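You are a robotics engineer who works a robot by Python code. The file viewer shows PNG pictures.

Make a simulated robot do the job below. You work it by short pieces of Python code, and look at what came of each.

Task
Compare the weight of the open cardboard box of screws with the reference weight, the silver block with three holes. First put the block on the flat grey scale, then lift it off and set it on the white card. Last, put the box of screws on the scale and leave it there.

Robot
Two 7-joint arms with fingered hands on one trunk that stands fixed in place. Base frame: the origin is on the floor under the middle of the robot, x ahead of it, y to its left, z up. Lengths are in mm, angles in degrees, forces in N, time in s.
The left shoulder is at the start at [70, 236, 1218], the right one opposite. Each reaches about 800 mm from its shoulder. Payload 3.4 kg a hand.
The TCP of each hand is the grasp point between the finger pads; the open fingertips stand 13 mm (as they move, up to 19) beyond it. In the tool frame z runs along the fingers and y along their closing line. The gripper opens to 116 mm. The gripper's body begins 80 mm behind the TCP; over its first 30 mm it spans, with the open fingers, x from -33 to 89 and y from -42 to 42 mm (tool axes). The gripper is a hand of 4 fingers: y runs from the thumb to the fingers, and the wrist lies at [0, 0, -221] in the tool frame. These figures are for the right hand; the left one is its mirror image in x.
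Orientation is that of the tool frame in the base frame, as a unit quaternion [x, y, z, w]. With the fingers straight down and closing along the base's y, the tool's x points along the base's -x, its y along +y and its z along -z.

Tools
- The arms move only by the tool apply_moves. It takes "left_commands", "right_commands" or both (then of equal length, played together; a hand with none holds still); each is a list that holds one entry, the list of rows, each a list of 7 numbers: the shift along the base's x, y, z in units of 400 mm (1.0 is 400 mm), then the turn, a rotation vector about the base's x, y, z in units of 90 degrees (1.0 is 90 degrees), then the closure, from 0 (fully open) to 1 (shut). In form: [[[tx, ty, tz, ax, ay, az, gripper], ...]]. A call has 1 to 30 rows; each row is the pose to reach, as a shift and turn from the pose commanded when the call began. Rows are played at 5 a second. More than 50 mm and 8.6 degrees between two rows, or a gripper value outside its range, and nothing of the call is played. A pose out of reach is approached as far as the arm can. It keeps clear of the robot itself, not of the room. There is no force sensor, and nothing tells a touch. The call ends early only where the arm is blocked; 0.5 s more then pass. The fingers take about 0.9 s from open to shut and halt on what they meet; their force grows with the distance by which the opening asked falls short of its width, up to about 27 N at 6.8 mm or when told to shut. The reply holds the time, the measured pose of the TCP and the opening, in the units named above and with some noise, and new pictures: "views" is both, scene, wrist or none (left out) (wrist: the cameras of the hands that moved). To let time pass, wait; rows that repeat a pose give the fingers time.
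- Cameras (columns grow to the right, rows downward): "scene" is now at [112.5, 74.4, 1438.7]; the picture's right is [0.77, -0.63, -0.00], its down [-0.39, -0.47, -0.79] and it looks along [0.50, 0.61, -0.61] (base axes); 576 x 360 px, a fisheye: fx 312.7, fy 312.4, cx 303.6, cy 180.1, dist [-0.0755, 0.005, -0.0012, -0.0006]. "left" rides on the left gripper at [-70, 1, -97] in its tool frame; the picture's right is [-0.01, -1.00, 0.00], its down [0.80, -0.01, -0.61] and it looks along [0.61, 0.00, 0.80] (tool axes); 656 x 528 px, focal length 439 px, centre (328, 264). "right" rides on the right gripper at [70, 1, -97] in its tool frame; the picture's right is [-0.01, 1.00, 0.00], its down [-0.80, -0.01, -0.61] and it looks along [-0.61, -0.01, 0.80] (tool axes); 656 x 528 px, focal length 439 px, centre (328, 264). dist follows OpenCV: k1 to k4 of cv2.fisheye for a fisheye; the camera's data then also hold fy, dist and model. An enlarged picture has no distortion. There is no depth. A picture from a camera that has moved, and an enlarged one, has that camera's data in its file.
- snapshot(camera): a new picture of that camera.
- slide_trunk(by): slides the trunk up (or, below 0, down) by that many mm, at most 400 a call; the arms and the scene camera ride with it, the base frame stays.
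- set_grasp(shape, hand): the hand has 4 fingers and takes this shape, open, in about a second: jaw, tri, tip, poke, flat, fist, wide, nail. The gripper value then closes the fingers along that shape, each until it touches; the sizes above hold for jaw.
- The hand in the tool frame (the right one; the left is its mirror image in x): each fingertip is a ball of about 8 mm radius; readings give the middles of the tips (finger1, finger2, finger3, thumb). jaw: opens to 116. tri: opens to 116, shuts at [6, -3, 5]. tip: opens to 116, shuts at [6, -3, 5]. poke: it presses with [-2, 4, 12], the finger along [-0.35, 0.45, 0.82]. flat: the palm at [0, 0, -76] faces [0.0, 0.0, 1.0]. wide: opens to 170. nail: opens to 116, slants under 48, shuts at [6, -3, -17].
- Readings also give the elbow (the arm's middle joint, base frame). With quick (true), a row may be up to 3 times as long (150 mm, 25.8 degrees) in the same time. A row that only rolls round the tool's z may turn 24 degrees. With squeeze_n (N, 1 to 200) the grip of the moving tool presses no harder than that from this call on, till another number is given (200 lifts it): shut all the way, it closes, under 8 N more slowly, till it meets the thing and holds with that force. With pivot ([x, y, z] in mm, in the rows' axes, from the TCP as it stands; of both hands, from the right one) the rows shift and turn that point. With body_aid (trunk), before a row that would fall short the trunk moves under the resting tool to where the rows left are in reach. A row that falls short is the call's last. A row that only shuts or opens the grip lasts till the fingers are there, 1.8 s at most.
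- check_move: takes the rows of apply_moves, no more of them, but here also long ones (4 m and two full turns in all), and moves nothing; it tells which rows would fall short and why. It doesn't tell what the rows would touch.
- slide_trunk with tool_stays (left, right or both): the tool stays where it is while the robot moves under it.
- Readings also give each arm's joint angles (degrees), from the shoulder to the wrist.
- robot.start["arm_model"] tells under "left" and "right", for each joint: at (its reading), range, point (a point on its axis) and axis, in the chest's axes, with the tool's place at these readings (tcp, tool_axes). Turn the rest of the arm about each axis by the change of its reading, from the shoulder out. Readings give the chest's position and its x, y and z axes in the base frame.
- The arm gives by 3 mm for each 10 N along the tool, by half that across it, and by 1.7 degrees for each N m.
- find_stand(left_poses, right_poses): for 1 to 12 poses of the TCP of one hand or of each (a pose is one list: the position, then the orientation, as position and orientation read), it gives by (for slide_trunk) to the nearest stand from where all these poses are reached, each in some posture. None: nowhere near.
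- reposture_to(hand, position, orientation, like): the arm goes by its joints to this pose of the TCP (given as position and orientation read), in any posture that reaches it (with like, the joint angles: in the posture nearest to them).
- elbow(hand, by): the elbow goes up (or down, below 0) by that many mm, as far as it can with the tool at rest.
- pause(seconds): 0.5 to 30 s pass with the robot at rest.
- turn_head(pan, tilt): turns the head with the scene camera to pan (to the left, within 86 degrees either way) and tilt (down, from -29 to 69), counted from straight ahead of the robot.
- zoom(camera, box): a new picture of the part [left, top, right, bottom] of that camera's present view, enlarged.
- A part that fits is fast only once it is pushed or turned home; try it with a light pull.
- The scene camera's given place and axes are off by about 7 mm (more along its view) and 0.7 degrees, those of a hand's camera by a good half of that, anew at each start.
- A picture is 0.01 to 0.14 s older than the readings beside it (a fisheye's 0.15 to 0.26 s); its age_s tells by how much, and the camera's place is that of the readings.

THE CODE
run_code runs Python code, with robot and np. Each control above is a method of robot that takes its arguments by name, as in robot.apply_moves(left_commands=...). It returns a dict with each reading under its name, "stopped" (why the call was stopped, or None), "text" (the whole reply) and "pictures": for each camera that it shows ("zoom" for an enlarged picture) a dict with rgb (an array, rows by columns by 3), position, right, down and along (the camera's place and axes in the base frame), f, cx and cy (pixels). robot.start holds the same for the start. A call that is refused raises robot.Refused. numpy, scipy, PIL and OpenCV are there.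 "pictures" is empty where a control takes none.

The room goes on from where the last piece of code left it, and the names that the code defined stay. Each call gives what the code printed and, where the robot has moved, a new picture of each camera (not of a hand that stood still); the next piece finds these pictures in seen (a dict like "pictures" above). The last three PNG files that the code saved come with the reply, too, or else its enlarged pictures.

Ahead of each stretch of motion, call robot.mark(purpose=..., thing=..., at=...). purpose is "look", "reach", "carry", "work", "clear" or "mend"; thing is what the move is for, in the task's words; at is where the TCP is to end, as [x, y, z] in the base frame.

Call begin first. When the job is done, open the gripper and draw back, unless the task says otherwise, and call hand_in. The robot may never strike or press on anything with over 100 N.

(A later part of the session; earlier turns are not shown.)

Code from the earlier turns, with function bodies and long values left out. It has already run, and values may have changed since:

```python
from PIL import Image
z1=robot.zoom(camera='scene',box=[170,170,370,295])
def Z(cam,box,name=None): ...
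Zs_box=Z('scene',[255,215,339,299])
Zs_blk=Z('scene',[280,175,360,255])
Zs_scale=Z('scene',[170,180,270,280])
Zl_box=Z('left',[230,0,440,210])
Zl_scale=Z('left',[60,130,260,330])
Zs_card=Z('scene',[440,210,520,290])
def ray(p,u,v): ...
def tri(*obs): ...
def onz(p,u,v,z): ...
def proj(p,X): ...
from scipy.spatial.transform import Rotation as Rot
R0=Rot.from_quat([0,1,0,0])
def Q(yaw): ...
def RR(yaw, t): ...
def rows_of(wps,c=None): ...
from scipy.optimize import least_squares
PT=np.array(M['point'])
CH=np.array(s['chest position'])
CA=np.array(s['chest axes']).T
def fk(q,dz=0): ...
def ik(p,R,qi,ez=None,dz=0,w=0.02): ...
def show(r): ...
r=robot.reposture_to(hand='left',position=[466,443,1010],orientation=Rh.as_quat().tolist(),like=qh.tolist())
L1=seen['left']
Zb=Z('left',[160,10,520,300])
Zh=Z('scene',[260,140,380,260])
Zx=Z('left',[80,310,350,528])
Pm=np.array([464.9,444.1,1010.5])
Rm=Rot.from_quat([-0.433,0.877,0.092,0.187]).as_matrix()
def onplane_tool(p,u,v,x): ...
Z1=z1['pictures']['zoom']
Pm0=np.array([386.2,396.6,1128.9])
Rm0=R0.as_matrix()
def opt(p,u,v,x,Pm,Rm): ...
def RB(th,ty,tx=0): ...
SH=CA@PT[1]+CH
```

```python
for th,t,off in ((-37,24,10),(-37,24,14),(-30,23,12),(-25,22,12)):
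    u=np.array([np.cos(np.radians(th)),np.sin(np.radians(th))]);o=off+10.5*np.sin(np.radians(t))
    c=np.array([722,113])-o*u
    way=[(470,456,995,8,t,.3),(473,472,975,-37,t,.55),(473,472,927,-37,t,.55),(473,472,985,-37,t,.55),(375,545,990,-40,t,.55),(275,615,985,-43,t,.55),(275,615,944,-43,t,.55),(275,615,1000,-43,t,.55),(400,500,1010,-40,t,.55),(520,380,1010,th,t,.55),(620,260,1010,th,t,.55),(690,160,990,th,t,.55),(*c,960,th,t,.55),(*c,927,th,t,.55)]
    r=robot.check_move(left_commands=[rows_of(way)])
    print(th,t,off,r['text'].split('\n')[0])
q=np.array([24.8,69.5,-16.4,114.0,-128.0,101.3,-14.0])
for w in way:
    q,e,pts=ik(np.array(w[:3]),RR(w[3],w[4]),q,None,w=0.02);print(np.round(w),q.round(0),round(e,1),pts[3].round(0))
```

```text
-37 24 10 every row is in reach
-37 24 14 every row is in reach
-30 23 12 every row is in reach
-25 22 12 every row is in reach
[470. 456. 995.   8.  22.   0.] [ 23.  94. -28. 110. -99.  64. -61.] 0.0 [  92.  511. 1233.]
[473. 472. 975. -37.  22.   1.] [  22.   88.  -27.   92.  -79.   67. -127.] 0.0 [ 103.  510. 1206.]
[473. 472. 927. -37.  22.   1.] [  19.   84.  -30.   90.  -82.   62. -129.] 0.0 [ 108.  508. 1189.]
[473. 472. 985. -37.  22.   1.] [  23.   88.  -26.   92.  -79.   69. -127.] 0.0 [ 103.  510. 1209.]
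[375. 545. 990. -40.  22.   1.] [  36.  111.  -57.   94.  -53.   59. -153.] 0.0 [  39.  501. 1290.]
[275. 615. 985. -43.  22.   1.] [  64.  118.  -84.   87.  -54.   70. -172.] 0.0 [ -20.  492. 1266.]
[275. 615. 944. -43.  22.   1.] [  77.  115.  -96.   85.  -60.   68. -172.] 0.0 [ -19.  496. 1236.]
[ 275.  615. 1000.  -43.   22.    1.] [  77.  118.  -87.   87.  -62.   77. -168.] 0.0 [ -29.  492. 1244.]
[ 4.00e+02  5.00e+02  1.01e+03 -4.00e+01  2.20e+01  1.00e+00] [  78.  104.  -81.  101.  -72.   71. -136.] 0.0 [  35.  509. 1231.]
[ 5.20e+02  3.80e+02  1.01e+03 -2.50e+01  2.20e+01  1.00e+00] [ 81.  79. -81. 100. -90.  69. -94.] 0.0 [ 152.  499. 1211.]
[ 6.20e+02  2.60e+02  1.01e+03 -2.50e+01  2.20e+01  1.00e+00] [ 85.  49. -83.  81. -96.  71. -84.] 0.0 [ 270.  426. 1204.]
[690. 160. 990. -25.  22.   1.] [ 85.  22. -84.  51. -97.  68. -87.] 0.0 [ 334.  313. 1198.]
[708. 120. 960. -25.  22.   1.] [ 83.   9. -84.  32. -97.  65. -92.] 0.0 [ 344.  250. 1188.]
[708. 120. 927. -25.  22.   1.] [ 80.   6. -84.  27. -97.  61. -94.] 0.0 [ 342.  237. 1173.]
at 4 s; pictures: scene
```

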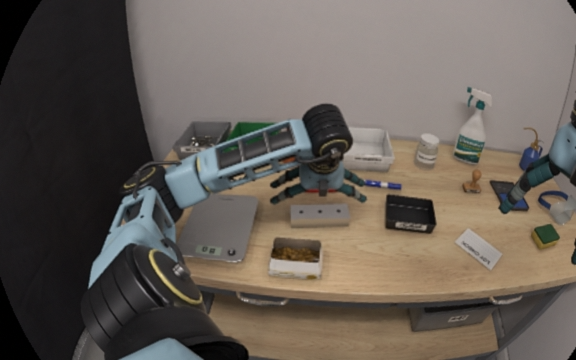

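```python
from scipy.interpolate import PchipInterpolator, CubicSpline
state=np.array([466,443,1010,52.5,24,0.0])   # x y z yaw lean closure, as commanded
def plan(keys,v=42,w=8.0,ease=True,start=None):
    K=np.array([state if start is None else start]+[np.array(k,float) for k in keys])
    d=[max(np.linalg.norm(b[:3]-a[:3])/v,np.degrees((RR(b[3],b[4])*RR(a[3],a[4]).inv()).magnitude())/w,1e-3) for a,b in zip(K[:-1],K[1:])]
    sK=np.r_[0,np.cumsum(d)];f=PchipInterpolator(sK,K)
    ss=np.linspace(0,sK[-1],600);X=f(ss)
    dl=[max(np.linalg.norm(b[:3]-a[:3])/v,np.degrees((RR(b[3],b[4])*RR(a[3],a[4]).inv()).magnitude())/w,1e-6) for a,b in zip(X[:-1],X[1:])]
    L=np.r_[0,np.cumsum(dl)]
    n=int(np.ceil(L[-1]))
    while True:
        i=np.arange(n);wt=np.minimum(1,np.minimum((i+1)/2.6,(n-i)/3.0)) if ease else np.ones(n)
        if wt.sum()>=L[-1]: break
        n+=1
    at=np.cumsum(wt)/wt.sum()*L[-1]
    out=f(np.interp(at,L,ss));out[-1]=K[-1]
    return out
def rel(W):
    c={'p':state[:3],'R':RR(state[3],state[4])}
    W=np.array(W,float);W[:,5]=np.clip(W[:,5],0,1)
    return rows_of(W,c)
def go(W,**kw):
    global state
    r=robot.apply_moves(left_commands=[rel(W)],**kw)
    state=np.array(W[-1],float);show(r)
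    if 'short' in r['text'] or r['stopped']: print(r['text'])
    return r
W=plan([(473,472,978,-37,24,0.53)],w=8.4)
print(len(W));print(robot.check_move(left_commands=[rel(W)])['text'])
robot.mark(purpose='reach',thing='silver block',at=[473,472,927])
r=go(W)
```

```text
13
every row is in reach
left fingertips at the last pose, as now bent (base frame): [[539.0, 539.0, 998.0], [511.0, 560.0, 982.0], [399.0, 411.0, 982.0], [425.0, 389.0, 999.0]]
stopped None
clock 6.9
left_position [474.1, 471.0, 978.5]
left_orientation [0.31, 0.928, -0.068, 0.195]
left_opening 72.4
left_fingertips [[-18.7, 42.8, 4.5], [19.9, 42.5, 5.1], [19.4, -43.4, 4.9], [-19.1, -44.1, 5.3]]
left_joint angles [15.0, 90.9, -22.4, 93.1, -74.5, 63.3, -128.7]
left_elbow [97.2, 508.8, 1219.3]
chest position [2.6, 2.0, 1220.5]
at 7 s; pictures: scene, left
```

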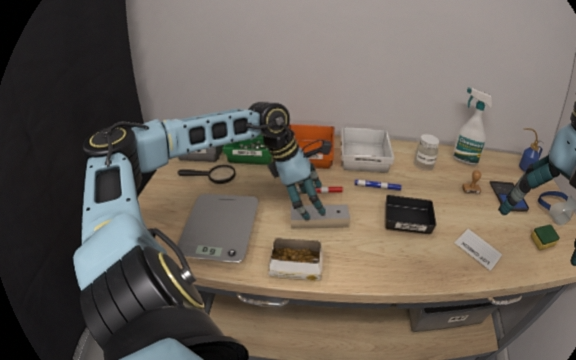

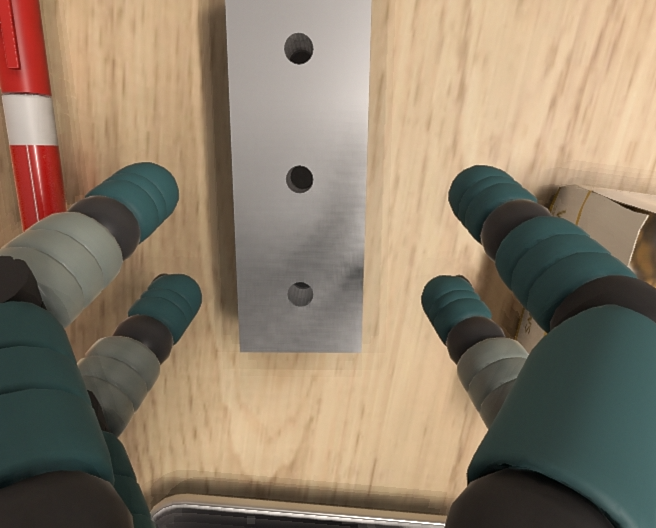

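```python
L2=seen['left'];print({a:b for a,b in L2.items() if a!='rgb'})
P2=np.array(r['left_position']);R2=Rot.from_quat(r['left_orientation']).as_matrix()
for t in r['left_fingertips']: print(t,proj(L2,P2+R2@t))
for a,b in [((27,144),(240.5,351.5)),((42,357),(361,352.5)),((137,254),(300.5,294.5)),((324,254),(299.5,179.5)),((510,254),(298.5,48.5))]:
    print(tri((Zb,*a),(L2,*b)),onz(L2,*b,931),onz(Zb,*a,931))
Za=Z('left',[110,140,330,360]);Zc=Z('left',[290,140,510,360]);Zd=Z('scene',[270,160,360,250])
```

```text
{'position': array([ 490.9,  457.9, 1094.8]), 'right': array([-0.5943, -0.8041,  0.0088]), 'down': array([-0.7811,  0.5798,  0.2318]), 'along': array([-0.1915,  0.1308, -0.9727]), 'f': 439.1, 'cx': 328.0, 'cy': 264.0, 'age_s': 0.019}
[-18.7, 42.8, 4.5] [151.8 167.4]
[19.9, 42.5, 5.1] [182.9 284.2]
[19.4, -43.4, 4.9] [464.5 285.6]
[-19.1, -44.1, 5.3] [497.  167.9]
(array([448. , 525.9, 934.6]), [4.1, 4.1]) [450.5 529.6 931. ] [443.9 524.8 931. ]
(array([413. , 490.5, 918.2]), [4.2, 4.2]) [421.2 491.  931. ] [414.3 485.9 931. ]
(array([451.6, 493.4, 929.9]), [4.2, 4.2]) [455.2 495.8 931. ] [448.4 490.7 931. ]
(array([486.9, 465.9, 951.2]), [4.2, 4.2]) [490.5 469.4 931. ] [483.9 464.  931. ]
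(array([ 492.7,  455.7, 1070.8]), [3.3, 3.3]) [525.8 442.9 931. ] [519.2 437.4 931. ]
at 7 s; pictures: 042_zoom.png, 043_zoom.png, 044_zoom.png
```

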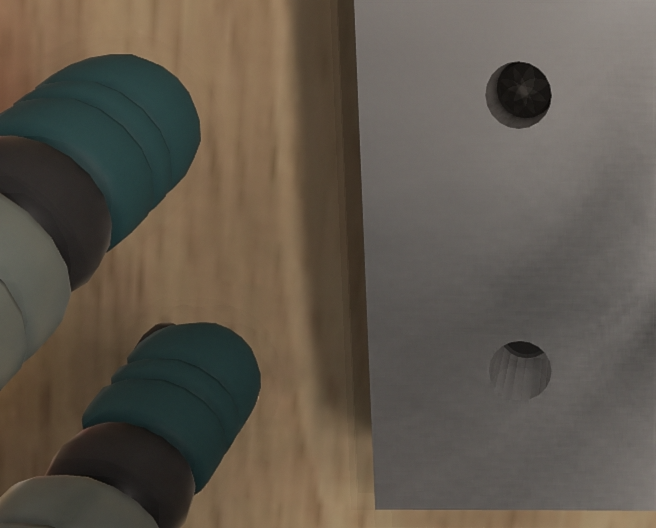

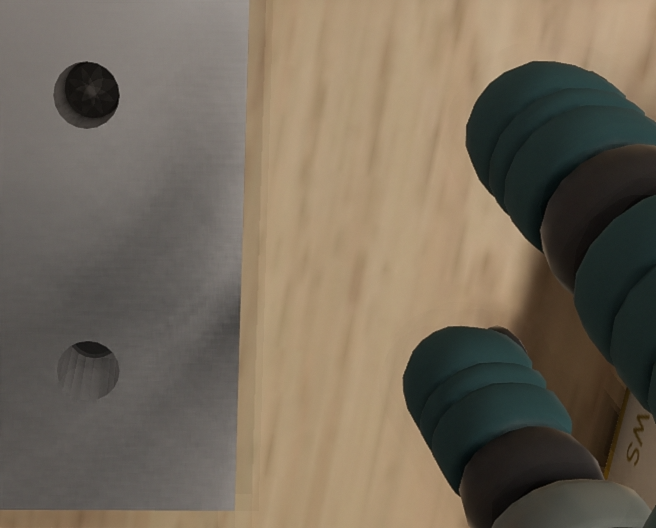

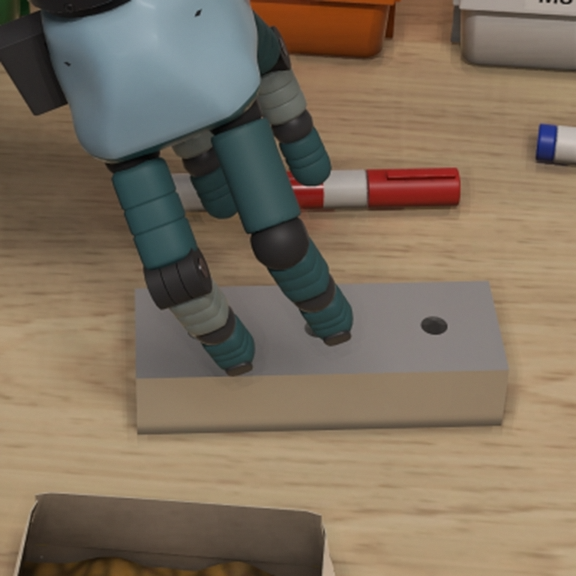

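```python
def corr(p,e):
    B=np.array([p['right'],p['down'],p['along']]).T
    B2=B@Rot.from_rotvec(np.radians(e[3:6])).as_matrix()
    q=dict(p);q['position']=p['position']+B@e[:3];q['right'],q['down'],q['along']=B2.T
    return q
def pr(p,X):
    d=np.array(X,float)-p['position'];w=d@p['along']
    return np.array([p['cx']+p['f']*(d@p['right'])/w,p['cy']+p['f']*(d@p['down'])/w]),w
def mmres(p,X,uv):
    a,w=pr(p,X);return (a-np.array(uv))*w/p['f']
tips2=[P2+R2@np.array(t) for t in ([-19,43.2,5],[19,43.2,5],[19,-43.2,5],[-19,-43.2,5])]
tips1=[Pm+Rm@np.array(t) for t in ([-19,93.5,-13],[19,93.5,-13],[19,-93.5,-13],[-19,-93.5,-13])]
free=[[('S',Zs_scale,375,377),('L',Zl_scale,447,253)]]
for a,b in [((189,349),(278,384)),((326,356),(373,278)),((309,401),(436,320)),((171,393),(342,421))]: free.append([('S',Zs_scale,*a),('L',Zl_scale,*b)])
free+=[[('S',Zs_box,155,146),('L',Zl_box,116,358),('L',Zx,56,196)],[('S',Zs_box,440,165),('L',Zl_box,386,72),('L',Zx,575,256)],[('S',Zs_box,431,308),('L',Zl_box,541,257),('L',Zx,541,516)]]
X0=[tri(*[o[1:] for o in f])[0] for f in free]
def blockpts(b):
    cx,cy,zt,th,Ln,Wd,H,hs=b;u=np.array([np.cos(np.radians(th)),np.sin(np.radians(th)),0]);n=np.array([-u[1],u[0],0]);c=np.array([cx,cy,zt+H])
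    d={'BL':c-u*Ln/2+n*Wd/2,'BR':c+u*Ln/2+n*Wd/2,'FR':c+u*Ln/2-n*Wd/2,'FL':c-u*Ln/2-n*Wd/2,'h1':c-u*hs,'h2':c,'h3':c+u*hs}
    d['fl']=d['FL']-[0,0,H];d['fr']=d['FR']-[0,0,H];return d
bobs=[('S',Zs_blk,k,uv) for k,uv in dict(BL=(82,213),BR=(476,205),FR=(495,299),FL=(84,311),h1=(154,258),h2=(284,256),h3=(414,253),fl=(86,373),fr=(489,362)).items()]
bobs+=[('L',Zb,k,uv) for k,uv in dict(BL=(27,144),BR=(623,144),FR=(605,357),FL=(42,357),h1=(137,254),h2=(324,254),h3=(510,254)).items()]
bobs+=[('L',L2,k,uv) for k,uv in dict(BL=(240.5,351.5),FL=(361,352.5),h1=(300.5,294.5),h2=(299.5,179.5),h3=(298.5,48.5)).items()]
tobs=[('L',Za,tips2[0],(120,134),1.5),('L',Za,tips2[1],(198,385),1.5),('L',Zc,tips2[2],(466,389),1.5),('L',Zc,tips2[3],(546,141),1.5),
      ('S',Zd,tips2[0],(309,162),2),('S',Zd,tips2[1],(219,196),2),('S',Zd,tips2[2],(233,351),2),('S',Zd,tips2[3],(331,319),2),
      ('S',Zh,tips1[0],(72,212),2),('S',Zh,tips1[1],(72,287),2),('S',Zh,tips1[2],(484,279),2),('S',Zh,tips1[3],(477,204),2)]
def res(x,usetips=1):
    E={'L':x[:6],'S':x[6:12]};bp=blockpts(x[12:20]);Xs=x[20:].reshape(-1,3)
    r=[*(x[:3]/3),*(x[3:6]/.35),*(x[6:9]/[4.5,4.5,7]),*(x[9:12]/.55)]
    for c,p,k,uv in bobs: r+=list(mmres(corr(p,E[c]),bp[k],uv)/0.8)
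    for f,X in zip(free,Xs):
        for c,p,u,v in f: r+=list(mmres(corr(p,E[c]),X,(u,v))/1.2)
    for c,p,X,uv,sg in tobs: r+=list(usetips*mmres(corr(p,E[c]),X,uv)/sg)
    return np.array(r)
x0=np.r_[np.zeros(12),484,465,900,-37,138,49,30,44,np.ravel(X0)]
for ut in (0,1):
    o=least_squares(res,x0,args=(ut,));x=o.x;sd=np.sqrt(np.diag(np.linalg.inv(o.jac.T@o.jac)))
    print(ut,'L',x[:6].round(2),'S',x[6:12].round(2));print(' block',x[12:20].round(1),sd[12:20].round(1),'cost',round(o.cost,1));print(x[20:].reshape(-1,3).round(1))
print(o.fun[-24:].round(1))
EL,ES=x[:6].copy(),x[6:12].copy()
```

```text
0 L [ 5.16 -3.09  0.12  0.02 -0.03 -0.18] S [ 3.64  2.03 -1.52  0.03  0.16 -0.39]
 block [489.9 463.5 898.1 -36.8 139.3  49.1  29.5  44.9] [0.4 0.4 3.9 0.3 1.4 0.7 1.  0.6] cost 6.2
[[261.3 492.  918. ]
 [206.4 558.7 915.6]
 [250.8 517.3 916.3]
 [234.2 500.2 915.8]
 [190.7 540.  916.4]
 [346.1 442.4 951.9]
 [413.3 376.6 952.6]
 [373.8 336.2 952.4]]
1 L [ 4.28 -4.96 -1.11 -0.47  0.19 -0.14] S [ 4.93  0.77  2.61  0.11  0.14 -0.3 ]
 block [490.4 463.5 901.6 -36.9 137.8  48.6  29.1  44.4] [0.3 0.3 1.5 0.3 0.9 0.6 1.  0.4] cost 30.2
[[263.3 490.3 923.3]
 [209.  556.  921.3]
 [252.9 515.2 921.7]
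 [236.5 498.4 921.3]
 [193.5 537.6 922.1]
 [347.5 442.4 955. ]
 [414.  377.2 955.5]
 [374.7 337.  955.6]]
[ 0.  -2.3 -0.1 -1.2 -2.2 -1.  -2.9 -2.1  1.8 -0.5  1.5 -0.6  0.8 -0.4
  1.4 -0.9 -0.  -0.6 -0.4 -0.5  0.6 -0.4 -0.1 -0.3]
at 7 s; pictures: none, as the robot has not moved
```

```python
EL=np.array([4.7,-4.0,-0.5,-0.22,0.08,-0.16]);ES=np.array([4.3,1.4,0.5,0.07,0.15,-0.35])
cs=np.array([onz(corr(Zs_card,ES),*a,900) for a in [(323,365),(86,203),(157,145),(390,292)]]);print(cs,cs.mean(0))
sc=np.array([onz(corr(Zs_scale,ES),*a,919) for a in [(210,79),(522,93),(430,431),(48,412)]]);print(sc,sc.mean(0))
for th,off in ((-37,6),(-37,8),(-37,10),(-42,10),(-47,10)):
    t=24
    u=np.array([np.cos(np.radians(th)),np.sin(np.radians(th))]);o=off+2
    c=np.array([724,112])-o*u
    way=[(480,470,921,-37,t,.55),(480,470,985,-37,t,.55),(375,545,990,-40,t,.55),(282,610,985,-43,t,.55),(282,610,940,-43,t,.55),(282,610,1000,-43,t,.55),(400,500,1010,-40,t,.55),(520,380,1010,th,t,.55),(620,260,1010,th,t,.55),(690,160,990,th,t,.55),(*c,960,th,t,.55),(*c,921,th,t,.55)]
    rr=robot.check_move(left_commands=[rel(way)])
    print(th,t,off,rr['text'].split('\n')[0])
```

```text
[[686.5  56.6 900. ]
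 [694.  182.1 900. ]
 [769.1 177.5 900. ]
 [760.8  51.7 900. ]] [727.6   116.975 900.   ]
[[290.5 723.2 919. ]
 [412.2 610.6 919. ]
 [266.8 453.8 919. ]
 [148.6 561.8 919. ]] [279.525 587.35  919.   ]
-37 24 6 left hand would fall short: row 12 (row 12: the arm is stretched; short by 30.0 mm and 0.0 degrees; the last pose is in reach with the trunk moved by -50.0 mm; with body_aid the robot looks for a place from which the rows are in reach)
-37 24 8 left hand would fall short: row 12 (row 12: the arm is stretched; short by 20.0 mm and 0.0 degrees; the last pose is in reach with the trunk moved by -50.0 mm; with body_aid the robot looks for a place from which the rows are in reach)
-37 24 10 left hand would fall short: row 12 (row 12: the arm is stretched; short by 10.0 mm and 0.0 degrees; the last pose is in reach with the trunk moved by -50.0 mm; with body_aid the robot looks for a place from which the rows are in reach)
-42 24 10 left hand would fall short: row 12 (row 12: the arm is stretched; short by 40.0 mm and 0.0 degrees; the last pose is in reach with the trunk moved by -50.0 mm; with body_aid the robot looks for a place from which the rows are in reach)
-47 24 10 left hand would fall short: row 11, 12 (row 11: the arm is stretched; short by 11.0 mm and 0.0 degrees; no clear posture reaches the last pose from here; it does with the tool turned by [-2.0, -29.0, 9.0] degrees about the base axes; with body_aid the robot looks for a place from which the rows are in reach)
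at 7 s; pictures: scene, left
```

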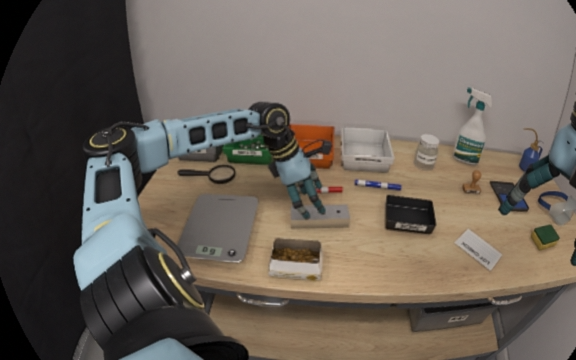

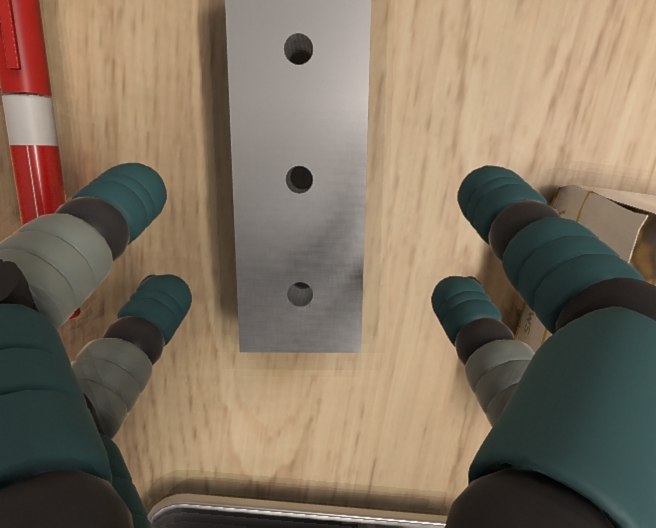

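```python
W=plan([(479,471,950,-37,24,0.56),(480.3,470.9,921.3,-37,24,0.60)],v=25)
print(W.round(1))
r=go(W,views='wrist');La=r['pictures']['left']
W=np.array([[*state[:5],1.0]])
r=go(W)
```

```text
[[ 4.750e+02  4.717e+02  9.713e+02 -3.700e+01  2.400e+01  5.000e-01]
 [ 4.781e+02  4.711e+02  9.576e+02 -3.700e+01  2.400e+01  6.000e-01]
 [ 4.797e+02  4.709e+02  9.395e+02 -3.700e+01  2.400e+01  6.000e-01]
 [ 4.802e+02  4.709e+02  9.274e+02 -3.700e+01  2.400e+01  6.000e-01]
 [ 4.803e+02  4.709e+02  9.213e+02 -3.700e+01  2.400e+01  6.000e-01]]
stopped None
clock 8.3
left_position [481.2, 470.5, 920.6]
left_orientation [0.31, 0.928, -0.065, 0.198]
left_opening 69.3
left_fingertips [[-19.4, 41.4, 5.4], [18.6, 41.8, 4.6], [18.8, -42.0, 5.1], [-18.7, -42.0, 5.5]]
left_joint angles [14.2, 82.5, -24.1, 89.2, -82.0, 60.9, -129.9]
left_elbow [106.7, 503.7, 1179.7]
chest position [2.5, 1.9, 1220.5]
stopped None
clock 9.9
left_position [481.1, 470.3, 921.1]
left_orientation [0.31, 0.928, -0.067, 0.196]
left_opening 45.8
left_fingertips [[-18.8, 34.8, 5.3], [18.5, 34.7, 5.1], [18.8, -29.9, 4.3], [-19.1, -31.3, 5.5]]
left_joint angles [14.5, 82.1, -24.1, 89.0, -82.3, 61.4, -129.8]
left_elbow [109.0, 503.1, 1180.9]
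chest position [2.8, 1.7, 1221.1]
at 10 s; pictures: scene, left
```

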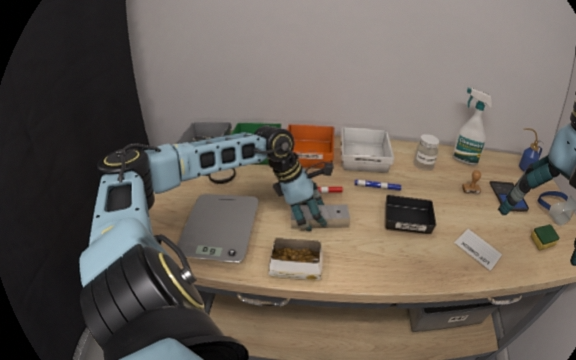

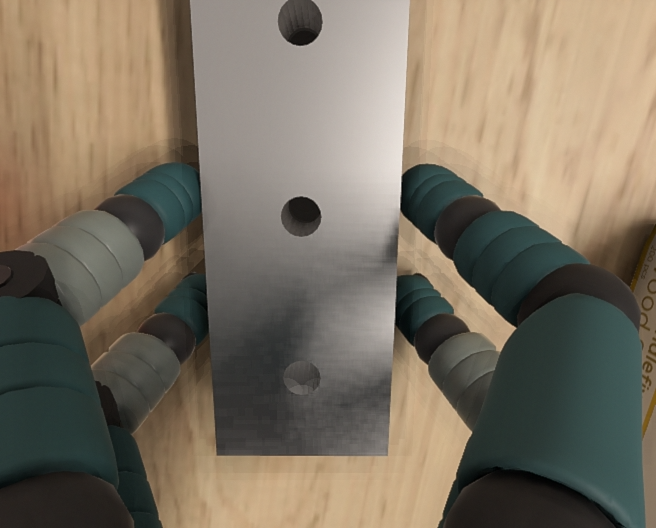

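```python
Lg=seen['left']
Zd2=Z('scene',[285,185,355,245])
# scale frame
sc0=np.array([279.5,587.5]);print(np.degrees(np.arctan2(*(sc[1]-sc[0])[1::-1])),np.degrees(np.arctan2(*(sc[1]-sc[2])[1::-1])))
def tcp_for(c,yaw,along=12.0,across=2.1):
    u=np.array([np.cos(np.radians(yaw)),np.sin(np.radians(yaw))]);n=np.array([-u[1],u[0]])
    return np.array(c)-along*u-across*n
cb=sc0+12*np.array([np.cos(np.radians(47)),np.sin(np.radians(47))]);ts=tcp_for(cb,-42);print(cb,ts)
W=plan([(479,472,950,-37,24,1),(445,497,980,-38,24,1),(330,572,985,-41,24,1),(ts[0]+3,ts[1]-2,965,-42,24,1),(*ts,952,-42,24,1)],v=36)
print(W.round(0));print(robot.check_move(left_commands=[rel(list(W)+[[*ts,938,-42,24,1]])])['text'])
```

```text
-42.775801699461724 47.16036505028593
[287.68398032 596.27624442] [277.36106814 602.74520756]
[[480. 471. 934. -37.  24.   1.]
 [476. 474. 958. -37.  24.   1.]
 [455. 490. 977. -38.  24.   1.]
 [429. 508. 981. -38.  24.   1.]
 [403. 526. 983. -39.  24.   1.]
 [375. 544. 984. -40.  24.   1.]
 [348. 561. 985. -41.  24.   1.]
 [320. 578. 984. -41.  24.   1.]
 [293. 593. 976. -42.  24.   1.]
 [279. 601. 963. -42.  24.   1.]
 [277. 603. 952. -42.  24.   1.]]
every row is in reach
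left fingertips at the last pose, as now bent (base frame): [[315.0, 616.0, 941.0], [289.0, 638.0, 926.0], [246.0, 591.0, 926.0], [271.0, 567.0, 941.0]]
at 10 s; pictures: scene, 054_zoom.png
```

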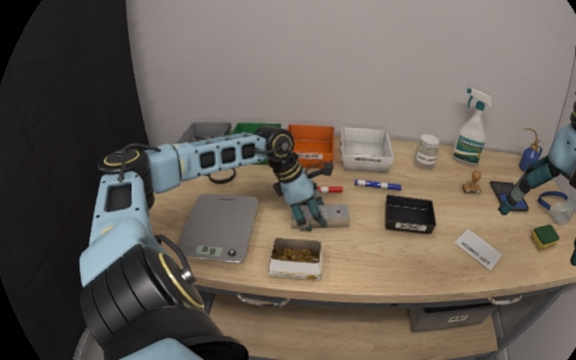

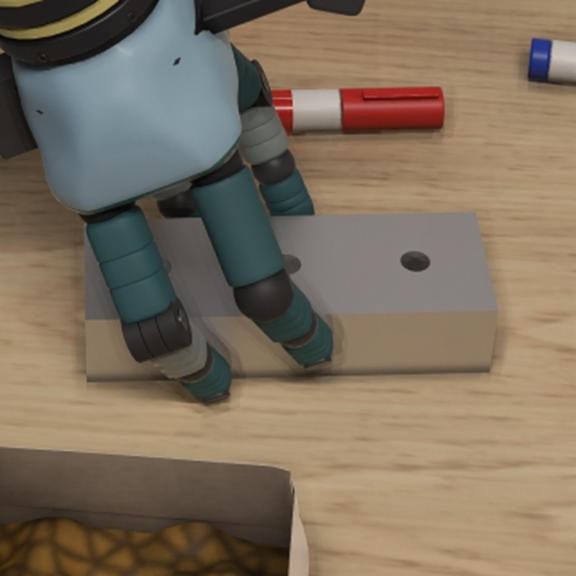

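```python
robot.mark(purpose='carry',thing='silver block',at=[277,603,939])
W=plan([(479.5,471.5,945,-37,24,1),(445,497,972,-38,24,1),(330,572,977,-41,24,1),(ts[0]+3,ts[1]-2,964,-42,24,1),(*ts,952,-42,24,1)],v=34)
r=go(W)
```

```text
stopped None
clock 12.6
left_position [276.7, 601.6, 954.5]
left_orientation [0.349, 0.914, -0.075, 0.193]
left_opening 43.0
left_fingertips [[-19.2, 31.4, 4.6], [19.1, 31.7, 4.5], [18.9, -26.8, 3.5], [-18.4, -26.8, 3.8]]
left_joint angles [65.8, 118.4, -89.5, 90.4, -52.7, 63.8, -172.1]
left_elbow [-26.7, 488.4, 1262.1]
chest position [2.8, 4.1, 1219.0]
at 13 s; pictures: scene, left
```

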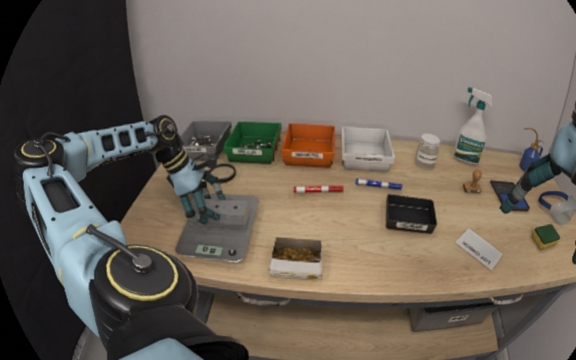

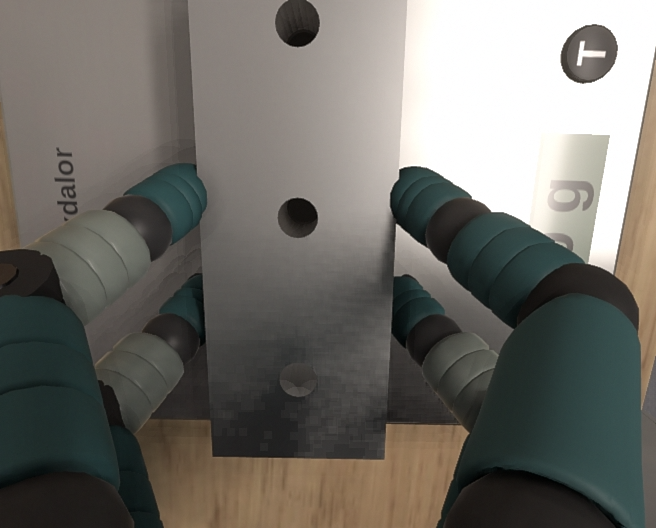

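```python
L3=seen['left']
Ze=Z('left',[500,10,656,166])
for a,b,c in [((375,377),(447,253),(589.5,53.5)),((326,356),(373,278),(541,133.5)),((309,401),(436,320),(609.5,135))]:
    print(tri((corr(Zs_scale,ES),*a),(corr(Zl_scale,EL),*b),(corr(L3,EL),*c)),tri((corr(Zl_scale,EL),*b),(corr(L3,EL),*c)),tri((corr(Zs_scale,ES),*a),(corr(L3,EL),*c)))
Zg=Z('scene',[165,175,265,275])
Rn=Rot.from_quat(r['left_orientation']);print((Rn*RR(-42,24).inv()).as_rotvec(degrees=True))
for yaw in (-42,-39):
    print(robot.check_move(left_commands=[rel([[*ts,945,yaw,24,1],[*ts,939,yaw,24,1]])])['text'])
```

```text
(array([261.7, 492.2, 919.2]), [0.9, 0.8, 0.9]) (array([260.7, 492. , 917.5]), [0.1, 0.1]) (array([261.9, 492.8, 919.4]), [0.8, 0.8])
(array([251.1, 517.6, 917.5]), [1.1, 0.7, 1.1]) (array([249.8, 517.7, 915.7]), [0.1, 0.1]) (array([251.3, 518. , 917.4]), [1.0, 1.0])
(array([234.8, 500.2, 917.3]), [0.7, 0.6, 0.8]) (array([233.8, 500.2, 916.1]), [0.2, 0.2]) (array([235. , 500.7, 917.3]), [0.6, 0.6])
[-0.0342883   0.16643946  0.17342872]
every row is in reach
left fingertips at the last pose, as now bent (base frame): [[313.0, 614.0, 942.0], [287.0, 637.0, 927.0], [248.0, 593.0, 928.0], [273.0, 570.0, 943.0]]
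every row is in reach
left fingertips at the last pose, as now bent (base frame): [[313.0, 615.0, 942.0], [286.0, 637.0, 927.0], [248.0, 592.0, 928.0], [275.0, 570.0, 943.0]]
at 13 s; pictures: scene, 059_zoom.png, 060_zoom.png
```

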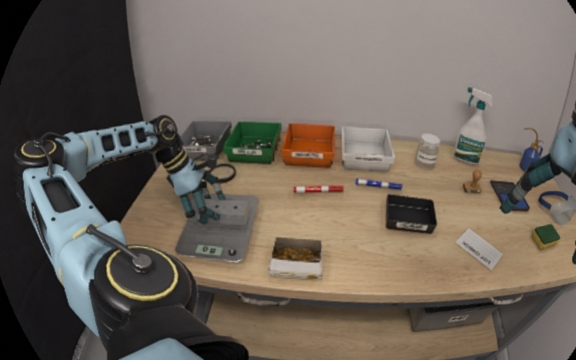

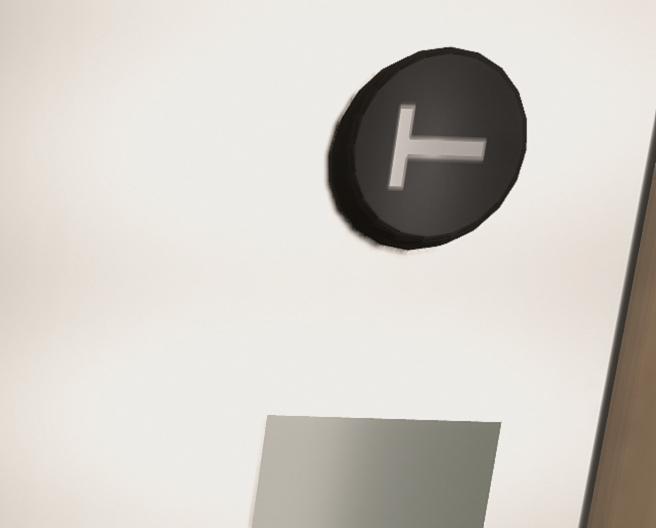

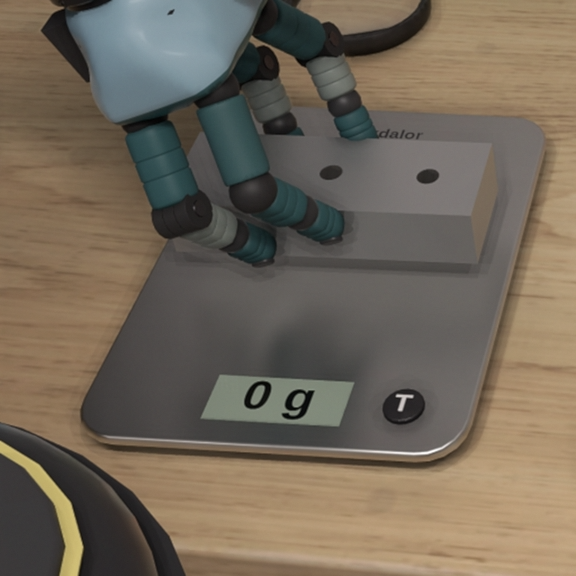

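```python
W=np.array([[*ts,946,-41.5,24,1],[*ts,941,-41,24,1],[*ts,938,-41,24,1],[*ts,937,-41,24,1]])
r=go(W)
Zg=Z('scene',[165,175,265,275])
```

```text
stopped None
clock 13.7
left_position [276.5, 601.7, 939.8]
left_orientation [0.345, 0.915, -0.073, 0.194]
left_opening 43.0
left_fingertips [[-19.2, 31.4, 4.6], [19.1, 31.7, 4.5], [18.9, -26.8, 3.5], [-18.4, -26.8, 3.8]]
left_joint angles [66.8, 117.4, -91.9, 89.7, -52.9, 62.1, -172.5]
left_elbow [-23.1, 493.3, 1249.5]
chest position [1.4, 2.7, 1215.4]
at 14 s; pictures: scene, left, 065_zoom.png
```

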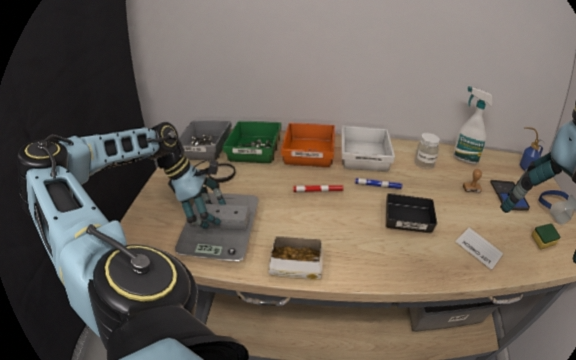

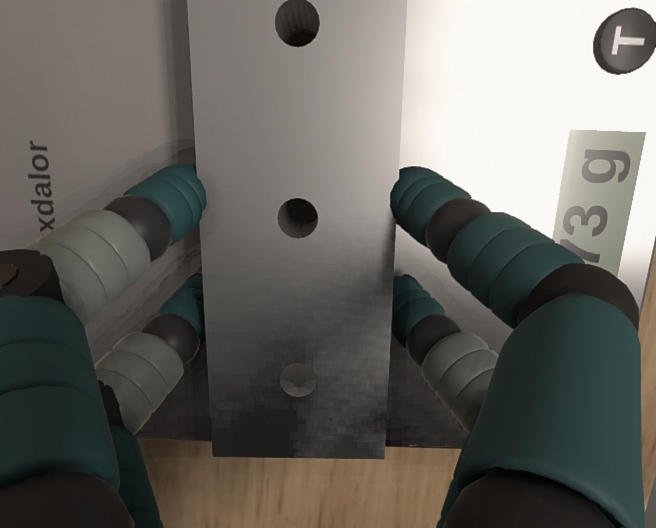

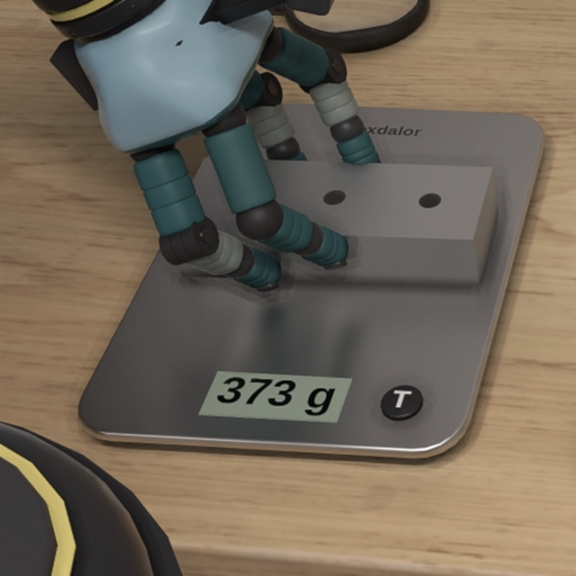

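```python
robot.mark(purpose='clear',thing='silver block',at=[277,603,988])
W=np.array([[*ts,937.5,-41,24,0.62],[*ts,941,-41,24,0.53],[*ts,954,-41,24,0.53],[*ts,972,-41,24,0.53],[*ts,984,-41,24,0.53],[*ts,988,-41,24,0.53]])
r=go(W,views='none')
Zg=Z('scene',[165,175,265,275])
r=robot.pause(seconds=1.5);show(r)
Zg=Z('scene',[165,175,265,275])
```

```text
stopped None
clock 16.0
left_position [276.8, 604.0, 989.6]
left_orientation [0.344, 0.916, -0.075, 0.193]
left_opening 80.7
left_fingertips [[-19.5, 47.9, 5.0], [18.6, 49.8, 4.7], [18.7, -49.0, 4.5], [-19.1, -47.5, 5.2]]
left_joint angles [65.8, 120.2, -83.7, 90.7, -53.6, 69.2, -169.1]
left_elbow [-34.0, 488.5, 1265.1]
chest position [1.4, 2.4, 1215.4]
stopped None
clock 17.5
left_position [276.6, 603.6, 989.6]
left_orientation [0.344, 0.916, -0.075, 0.194]
left_opening 80.7
left_fingertips [[-19.5, 47.9, 5.0], [18.6, 49.8, 4.7], [18.7, -49.0, 4.5], [-19.1, -47.5, 5.2]]
left_joint angles [65.8, 120.3, -83.7, 90.8, -53.6, 69.2, -169.2]
left_elbow [-34.0, 488.5, 1265.1]
chest position [1.4, 2.4, 1215.4]
at 17 s; pictures: scene, left, 068_zoom.png, 070_zoom.png
```

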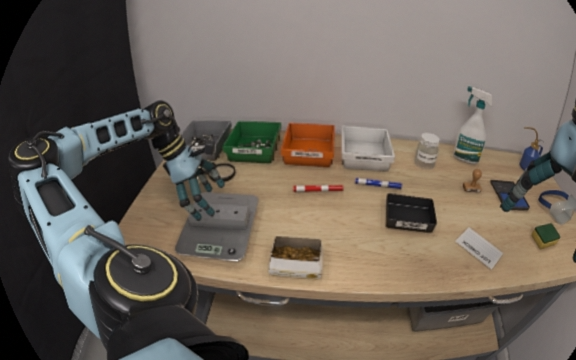

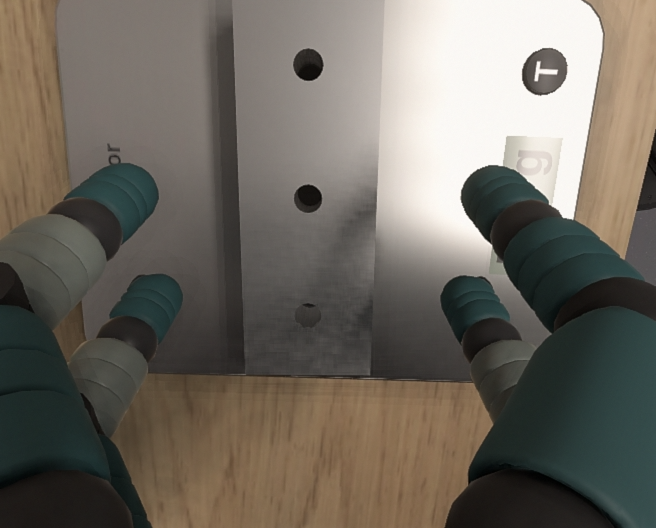

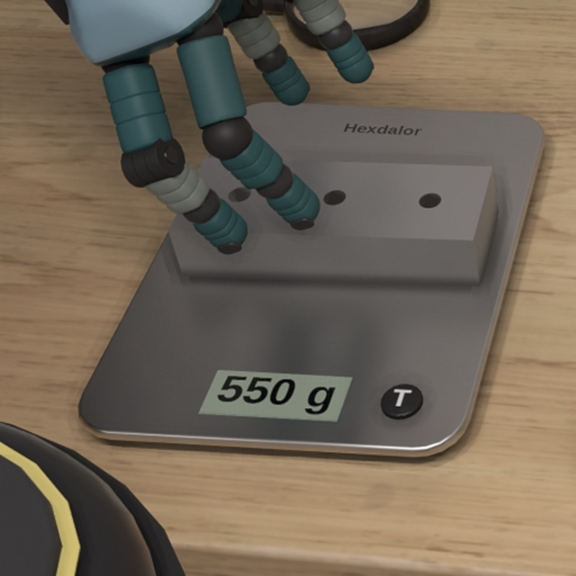

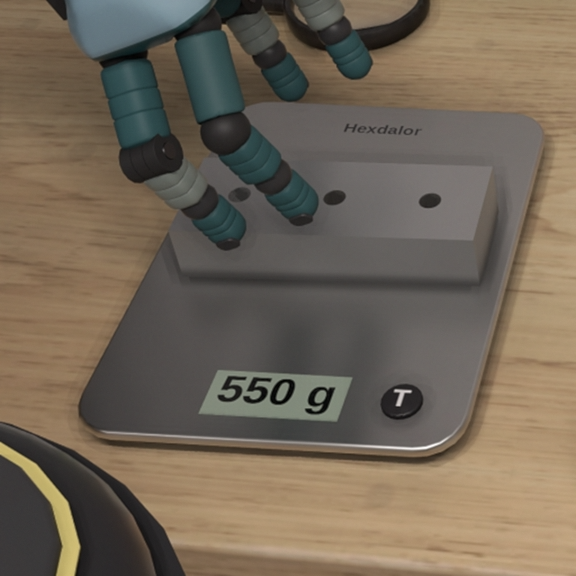

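```python
L4=corr(seen['left'],EL)
hs_=[onz(L4,*uv,947.5) for uv in [(308,315.5),(308,198.5),(308,64.5)]];print(hs_,np.degrees(np.arctan2(*(hs_[2]-hs_[0])[1::-1])))
card_c=np.array([726.5,114.]);ca=86.3
def overlap(c,th):
    a,b=np.meshgrid(np.linspace(-69,69,70),np.linspace(-24,24,25));t=np.radians(th);k=np.radians(ca)
    X=c[0]+a*np.cos(t)-b*np.sin(t)-card_c[0];Y=c[1]+a*np.sin(t)+b*np.cos(t)-card_c[1]
    return ((abs(X*np.cos(k)+Y*np.sin(k))<63.5)&(abs(-X*np.sin(k)+Y*np.cos(k))<38)).mean()
SH=CA@PT[1]+CH
for th in (-20,-30,-37,-41,-45,-50,-55,-60):
    out=[]
    for t,off in ((24,10),(24,20),(24,28),(26,28)):
        R=RR(th,t).as_matrix();u=np.array([np.cos(np.radians(th)),np.sin(np.radians(th)),0])
        wr=np.array([*card_c,917])-u*off-R[:,2]*226
        out.append((round(np.linalg.norm(wr-SH+[0,0,3])),round(np.linalg.norm(wr-SH+[0,0,53]))))
    print(th,round(overlap(card_c,th),2),out)
t=24
for th,off in ((-32,20),(-37,20),(-37,24),(-41,24),(-41,28)):
    c=tcp_for(card_c,th,off+2,2);g=tcp_for(hs_[1][:2],-41,off+2,2)
    way=[(*g,939,-41,t,.55),(*g,985,-41,t,.55),(400,500,1000,-41,t,.55),(520,380,1000,th,t,.55),(620,260,1000,th,t,.55),(685,160,980,th,t,.55),(*c,950,th,t,.55),(*c,920,th,t,.55)]
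    rr=robot.check_move(left_commands=[rel(way)])
    print(th,t,off,rr['text'].split('\n')[0])
```

```text
[array([253.9, 623.7, 947.5]), array([287.1, 594.6, 947.5]), array([320.4, 565.6, 947.5])] -41.143199014410186
-20 0.57 [(574, 569), (565, 559), (557, 551), (551, 544)]
-30 0.61 [(580, 574), (570, 565), (563, 557), (557, 551)]
-37 0.65 [(585, 579), (577, 571), (570, 564), (565, 558)]
-41 0.68 [(589, 583), (581, 575), (575, 569), (569, 563)]
-45 0.72 [(593, 588), (586, 580), (580, 574), (575, 569)]
-50 0.76 [(599, 594), (592, 587), (587, 581), (583, 577)]
-55 0.8 [(606, 600), (600, 594), (595, 589), (591, 585)]
-60 0.83 [(613, 607), (608, 602), (603, 598), (600, 594)]
-32 24 20 every row is in reach
-37 24 20 every row is in reach
-37 24 24 every row is in reach
-41 24 24 every row is in reach
-41 24 28 every row is in reach
at 17 s; pictures: scene
```

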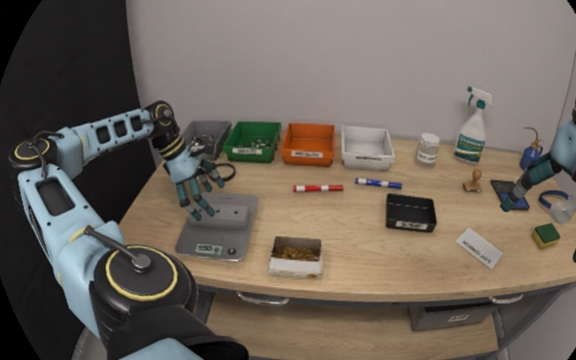

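```python
g=tcp_for([287.1,594.6],-41,27.5,1.0);print(g)
robot.mark(purpose='reach',thing='silver block',at=[float(g[0]),float(g[1]),939])
W=plan([(g[0]+2,g[1]-2,965,-41,24,0.55),(*g,937.7,-41,24,0.60)],v=25)
r=go(W,views='none')
```

```text
[265.68942751 611.88691372]
stopped None
clock 18.8
left_position [266.5, 612.5, 939.6]
left_orientation [0.344, 0.916, -0.073, 0.193]
left_opening 66.6
left_fingertips [[-19.1, 41.4, 4.7], [18.7, 39.2, 5.4], [19.3, -41.7, 5.4], [-18.5, -41.8, 4.9]]
left_joint angles [79.9, 117.9, -99.2, 86.9, -59.2, 67.1, -172.4]
left_elbow [-31.6, 489.1, 1235.5]
chest position [2.2, 1.2, 1219.0]
at 19 s; pictures: scene, left
```

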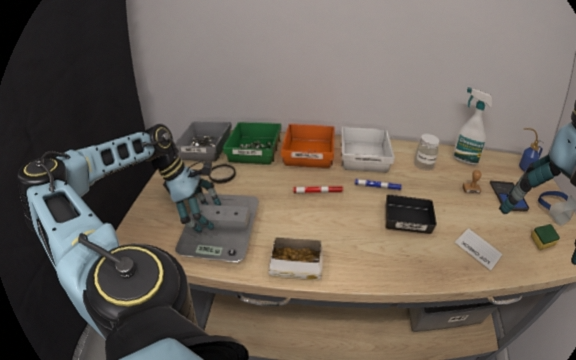

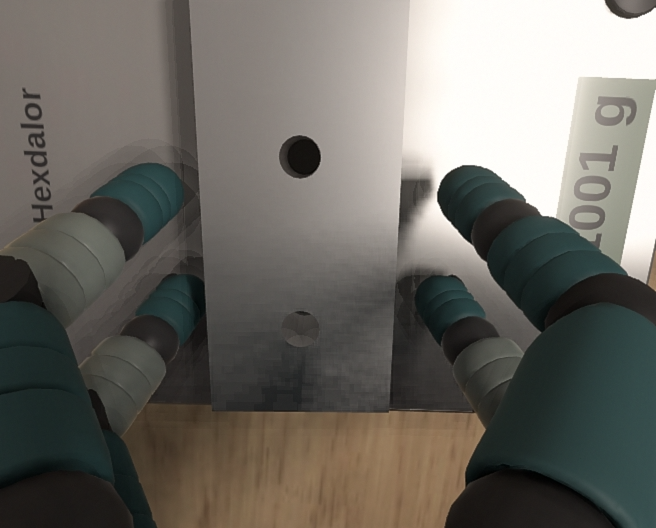

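```python
W=np.array([[*g,939.2,-41,24,0.66],[*g,939.2,-41,24,1.0]])
r=go(W,views='wrist');Lg2=r['pictures']['left']
Zg=Z('scene',[165,175,265,275])
```

```text
stopped None
clock 19.7
left_position [267.5, 613.0, 939.1]
left_orientation [0.345, 0.916, -0.073, 0.192]
left_opening 46.5
left_fingertips [[-19.2, 29.0, 4.0], [18.3, 30.3, 3.7], [19.1, -29.9, 3.5], [-19.0, -29.8, 3.1]]
left_joint angles [79.7, 117.9, -98.9, 87.0, -59.3, 67.1, -172.1]
left_elbow [-31.6, 489.1, 1235.5]
chest position [2.1, 2.3, 1219.1]
at 20 s; pictures: scene, left, 081_zoom.png
```

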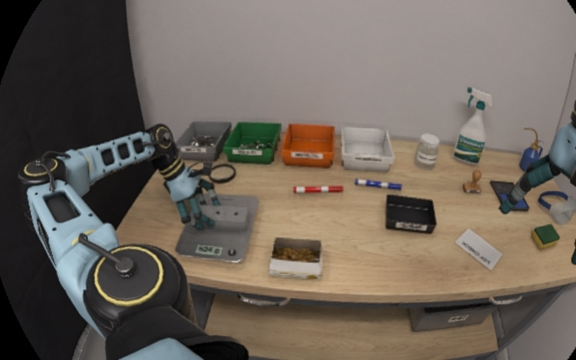

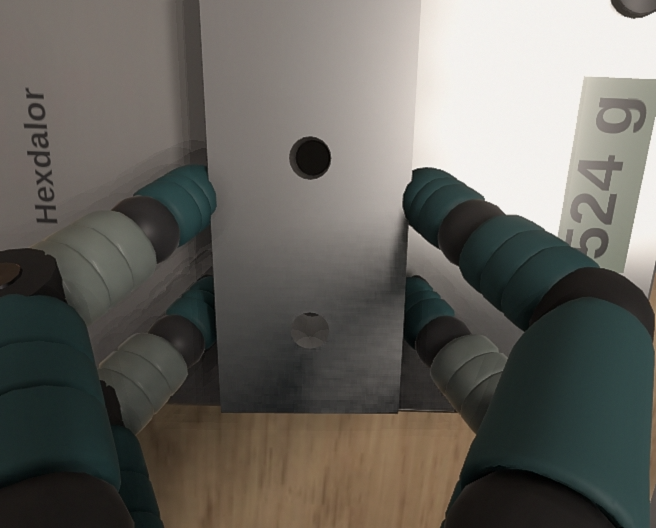

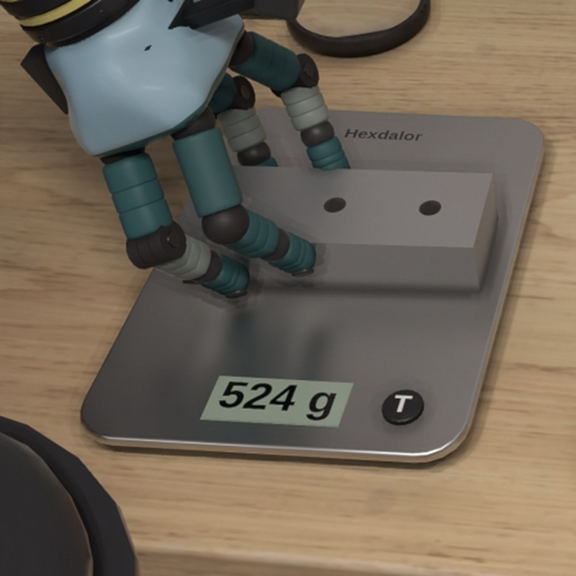

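```python
c=tcp_for(card_c,-41,27,0);print(c)
W=plan([(g[0]+3,g[1]-2,965,-41,24,1),(315,570,1000,-41,24,1),(490,385,1008,-41,24,1),(665,180,995,-41,24,1),(c[0]-3,c[1]+3,962,-41,24,1),(*c,942,-41,24,1)],v=42)
print(len(W));ck=robot.check_move(left_commands=[rel(list(W)+[[*c,920,-41,24,1]])])['text'];print(ck)
if 'every row' in ck:
    robot.mark(purpose='carry',thing='silver block',at=[float(c[0]),float(c[1]),921])
    r=go(W)
```

```text
[706.12284133 131.71359378]
19
every row is in reach
left fingertips at the last pose, as now bent (base frame): [[739.0, 141.0, 924.0], [714.0, 165.0, 909.0], [675.0, 119.0, 909.0], [700.0, 97.0, 925.0]]
stopped None
clock 24.4
left_position [704.6, 130.0, 940.7]
left_orientation [0.344, 0.914, -0.078, 0.199]
left_opening 32.6
left_fingertips [[-18.5, 0.7, -5.5], [19.7, 28.9, 4.2], [19.1, -29.9, 3.5], [-19.0, -11.6, -1.7]]
left_joint angles [78.7, 12.9, -78.1, 33.9, -94.1, 63.1, -113.4]
left_elbow [340.5, 270.2, 1171.3]
chest position [4.1, 1.0, 1220.4]
at 24 s; pictures: scene, left
```

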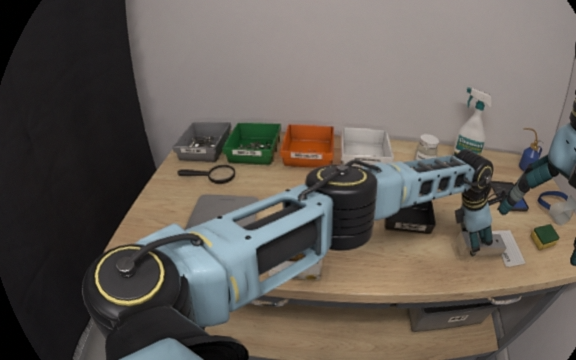

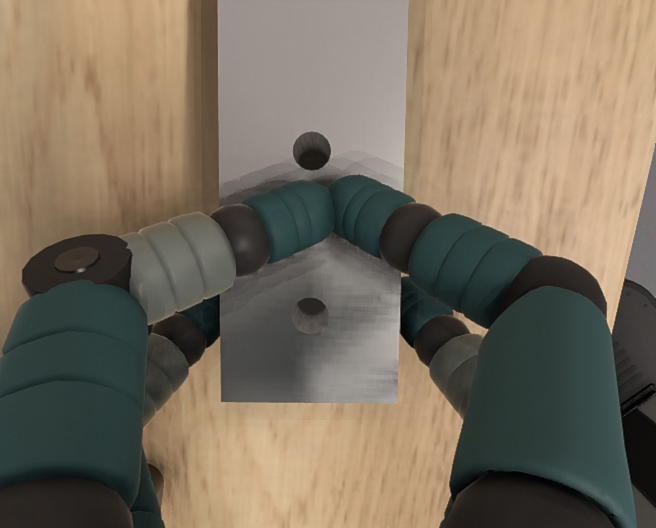

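```python
L5=corr(seen['left'],EL);r5=r
Zh5=Z('scene',[445,200,535,290])
Zr5=robot.snapshot(camera='right')['pictures']['right'];Image.fromarray(Zr5['rgb']).save('r5.png')
Zr5z=Z('right',[270,150,540,367]);Image.fromarray(Zr5z['rgb']).save('r5z.png');Image.fromarray(Zh5['rgb']).save('s5z.png')
```

```text
at 24 s; pictures: r5.png, r5z.png, s5z.png
```

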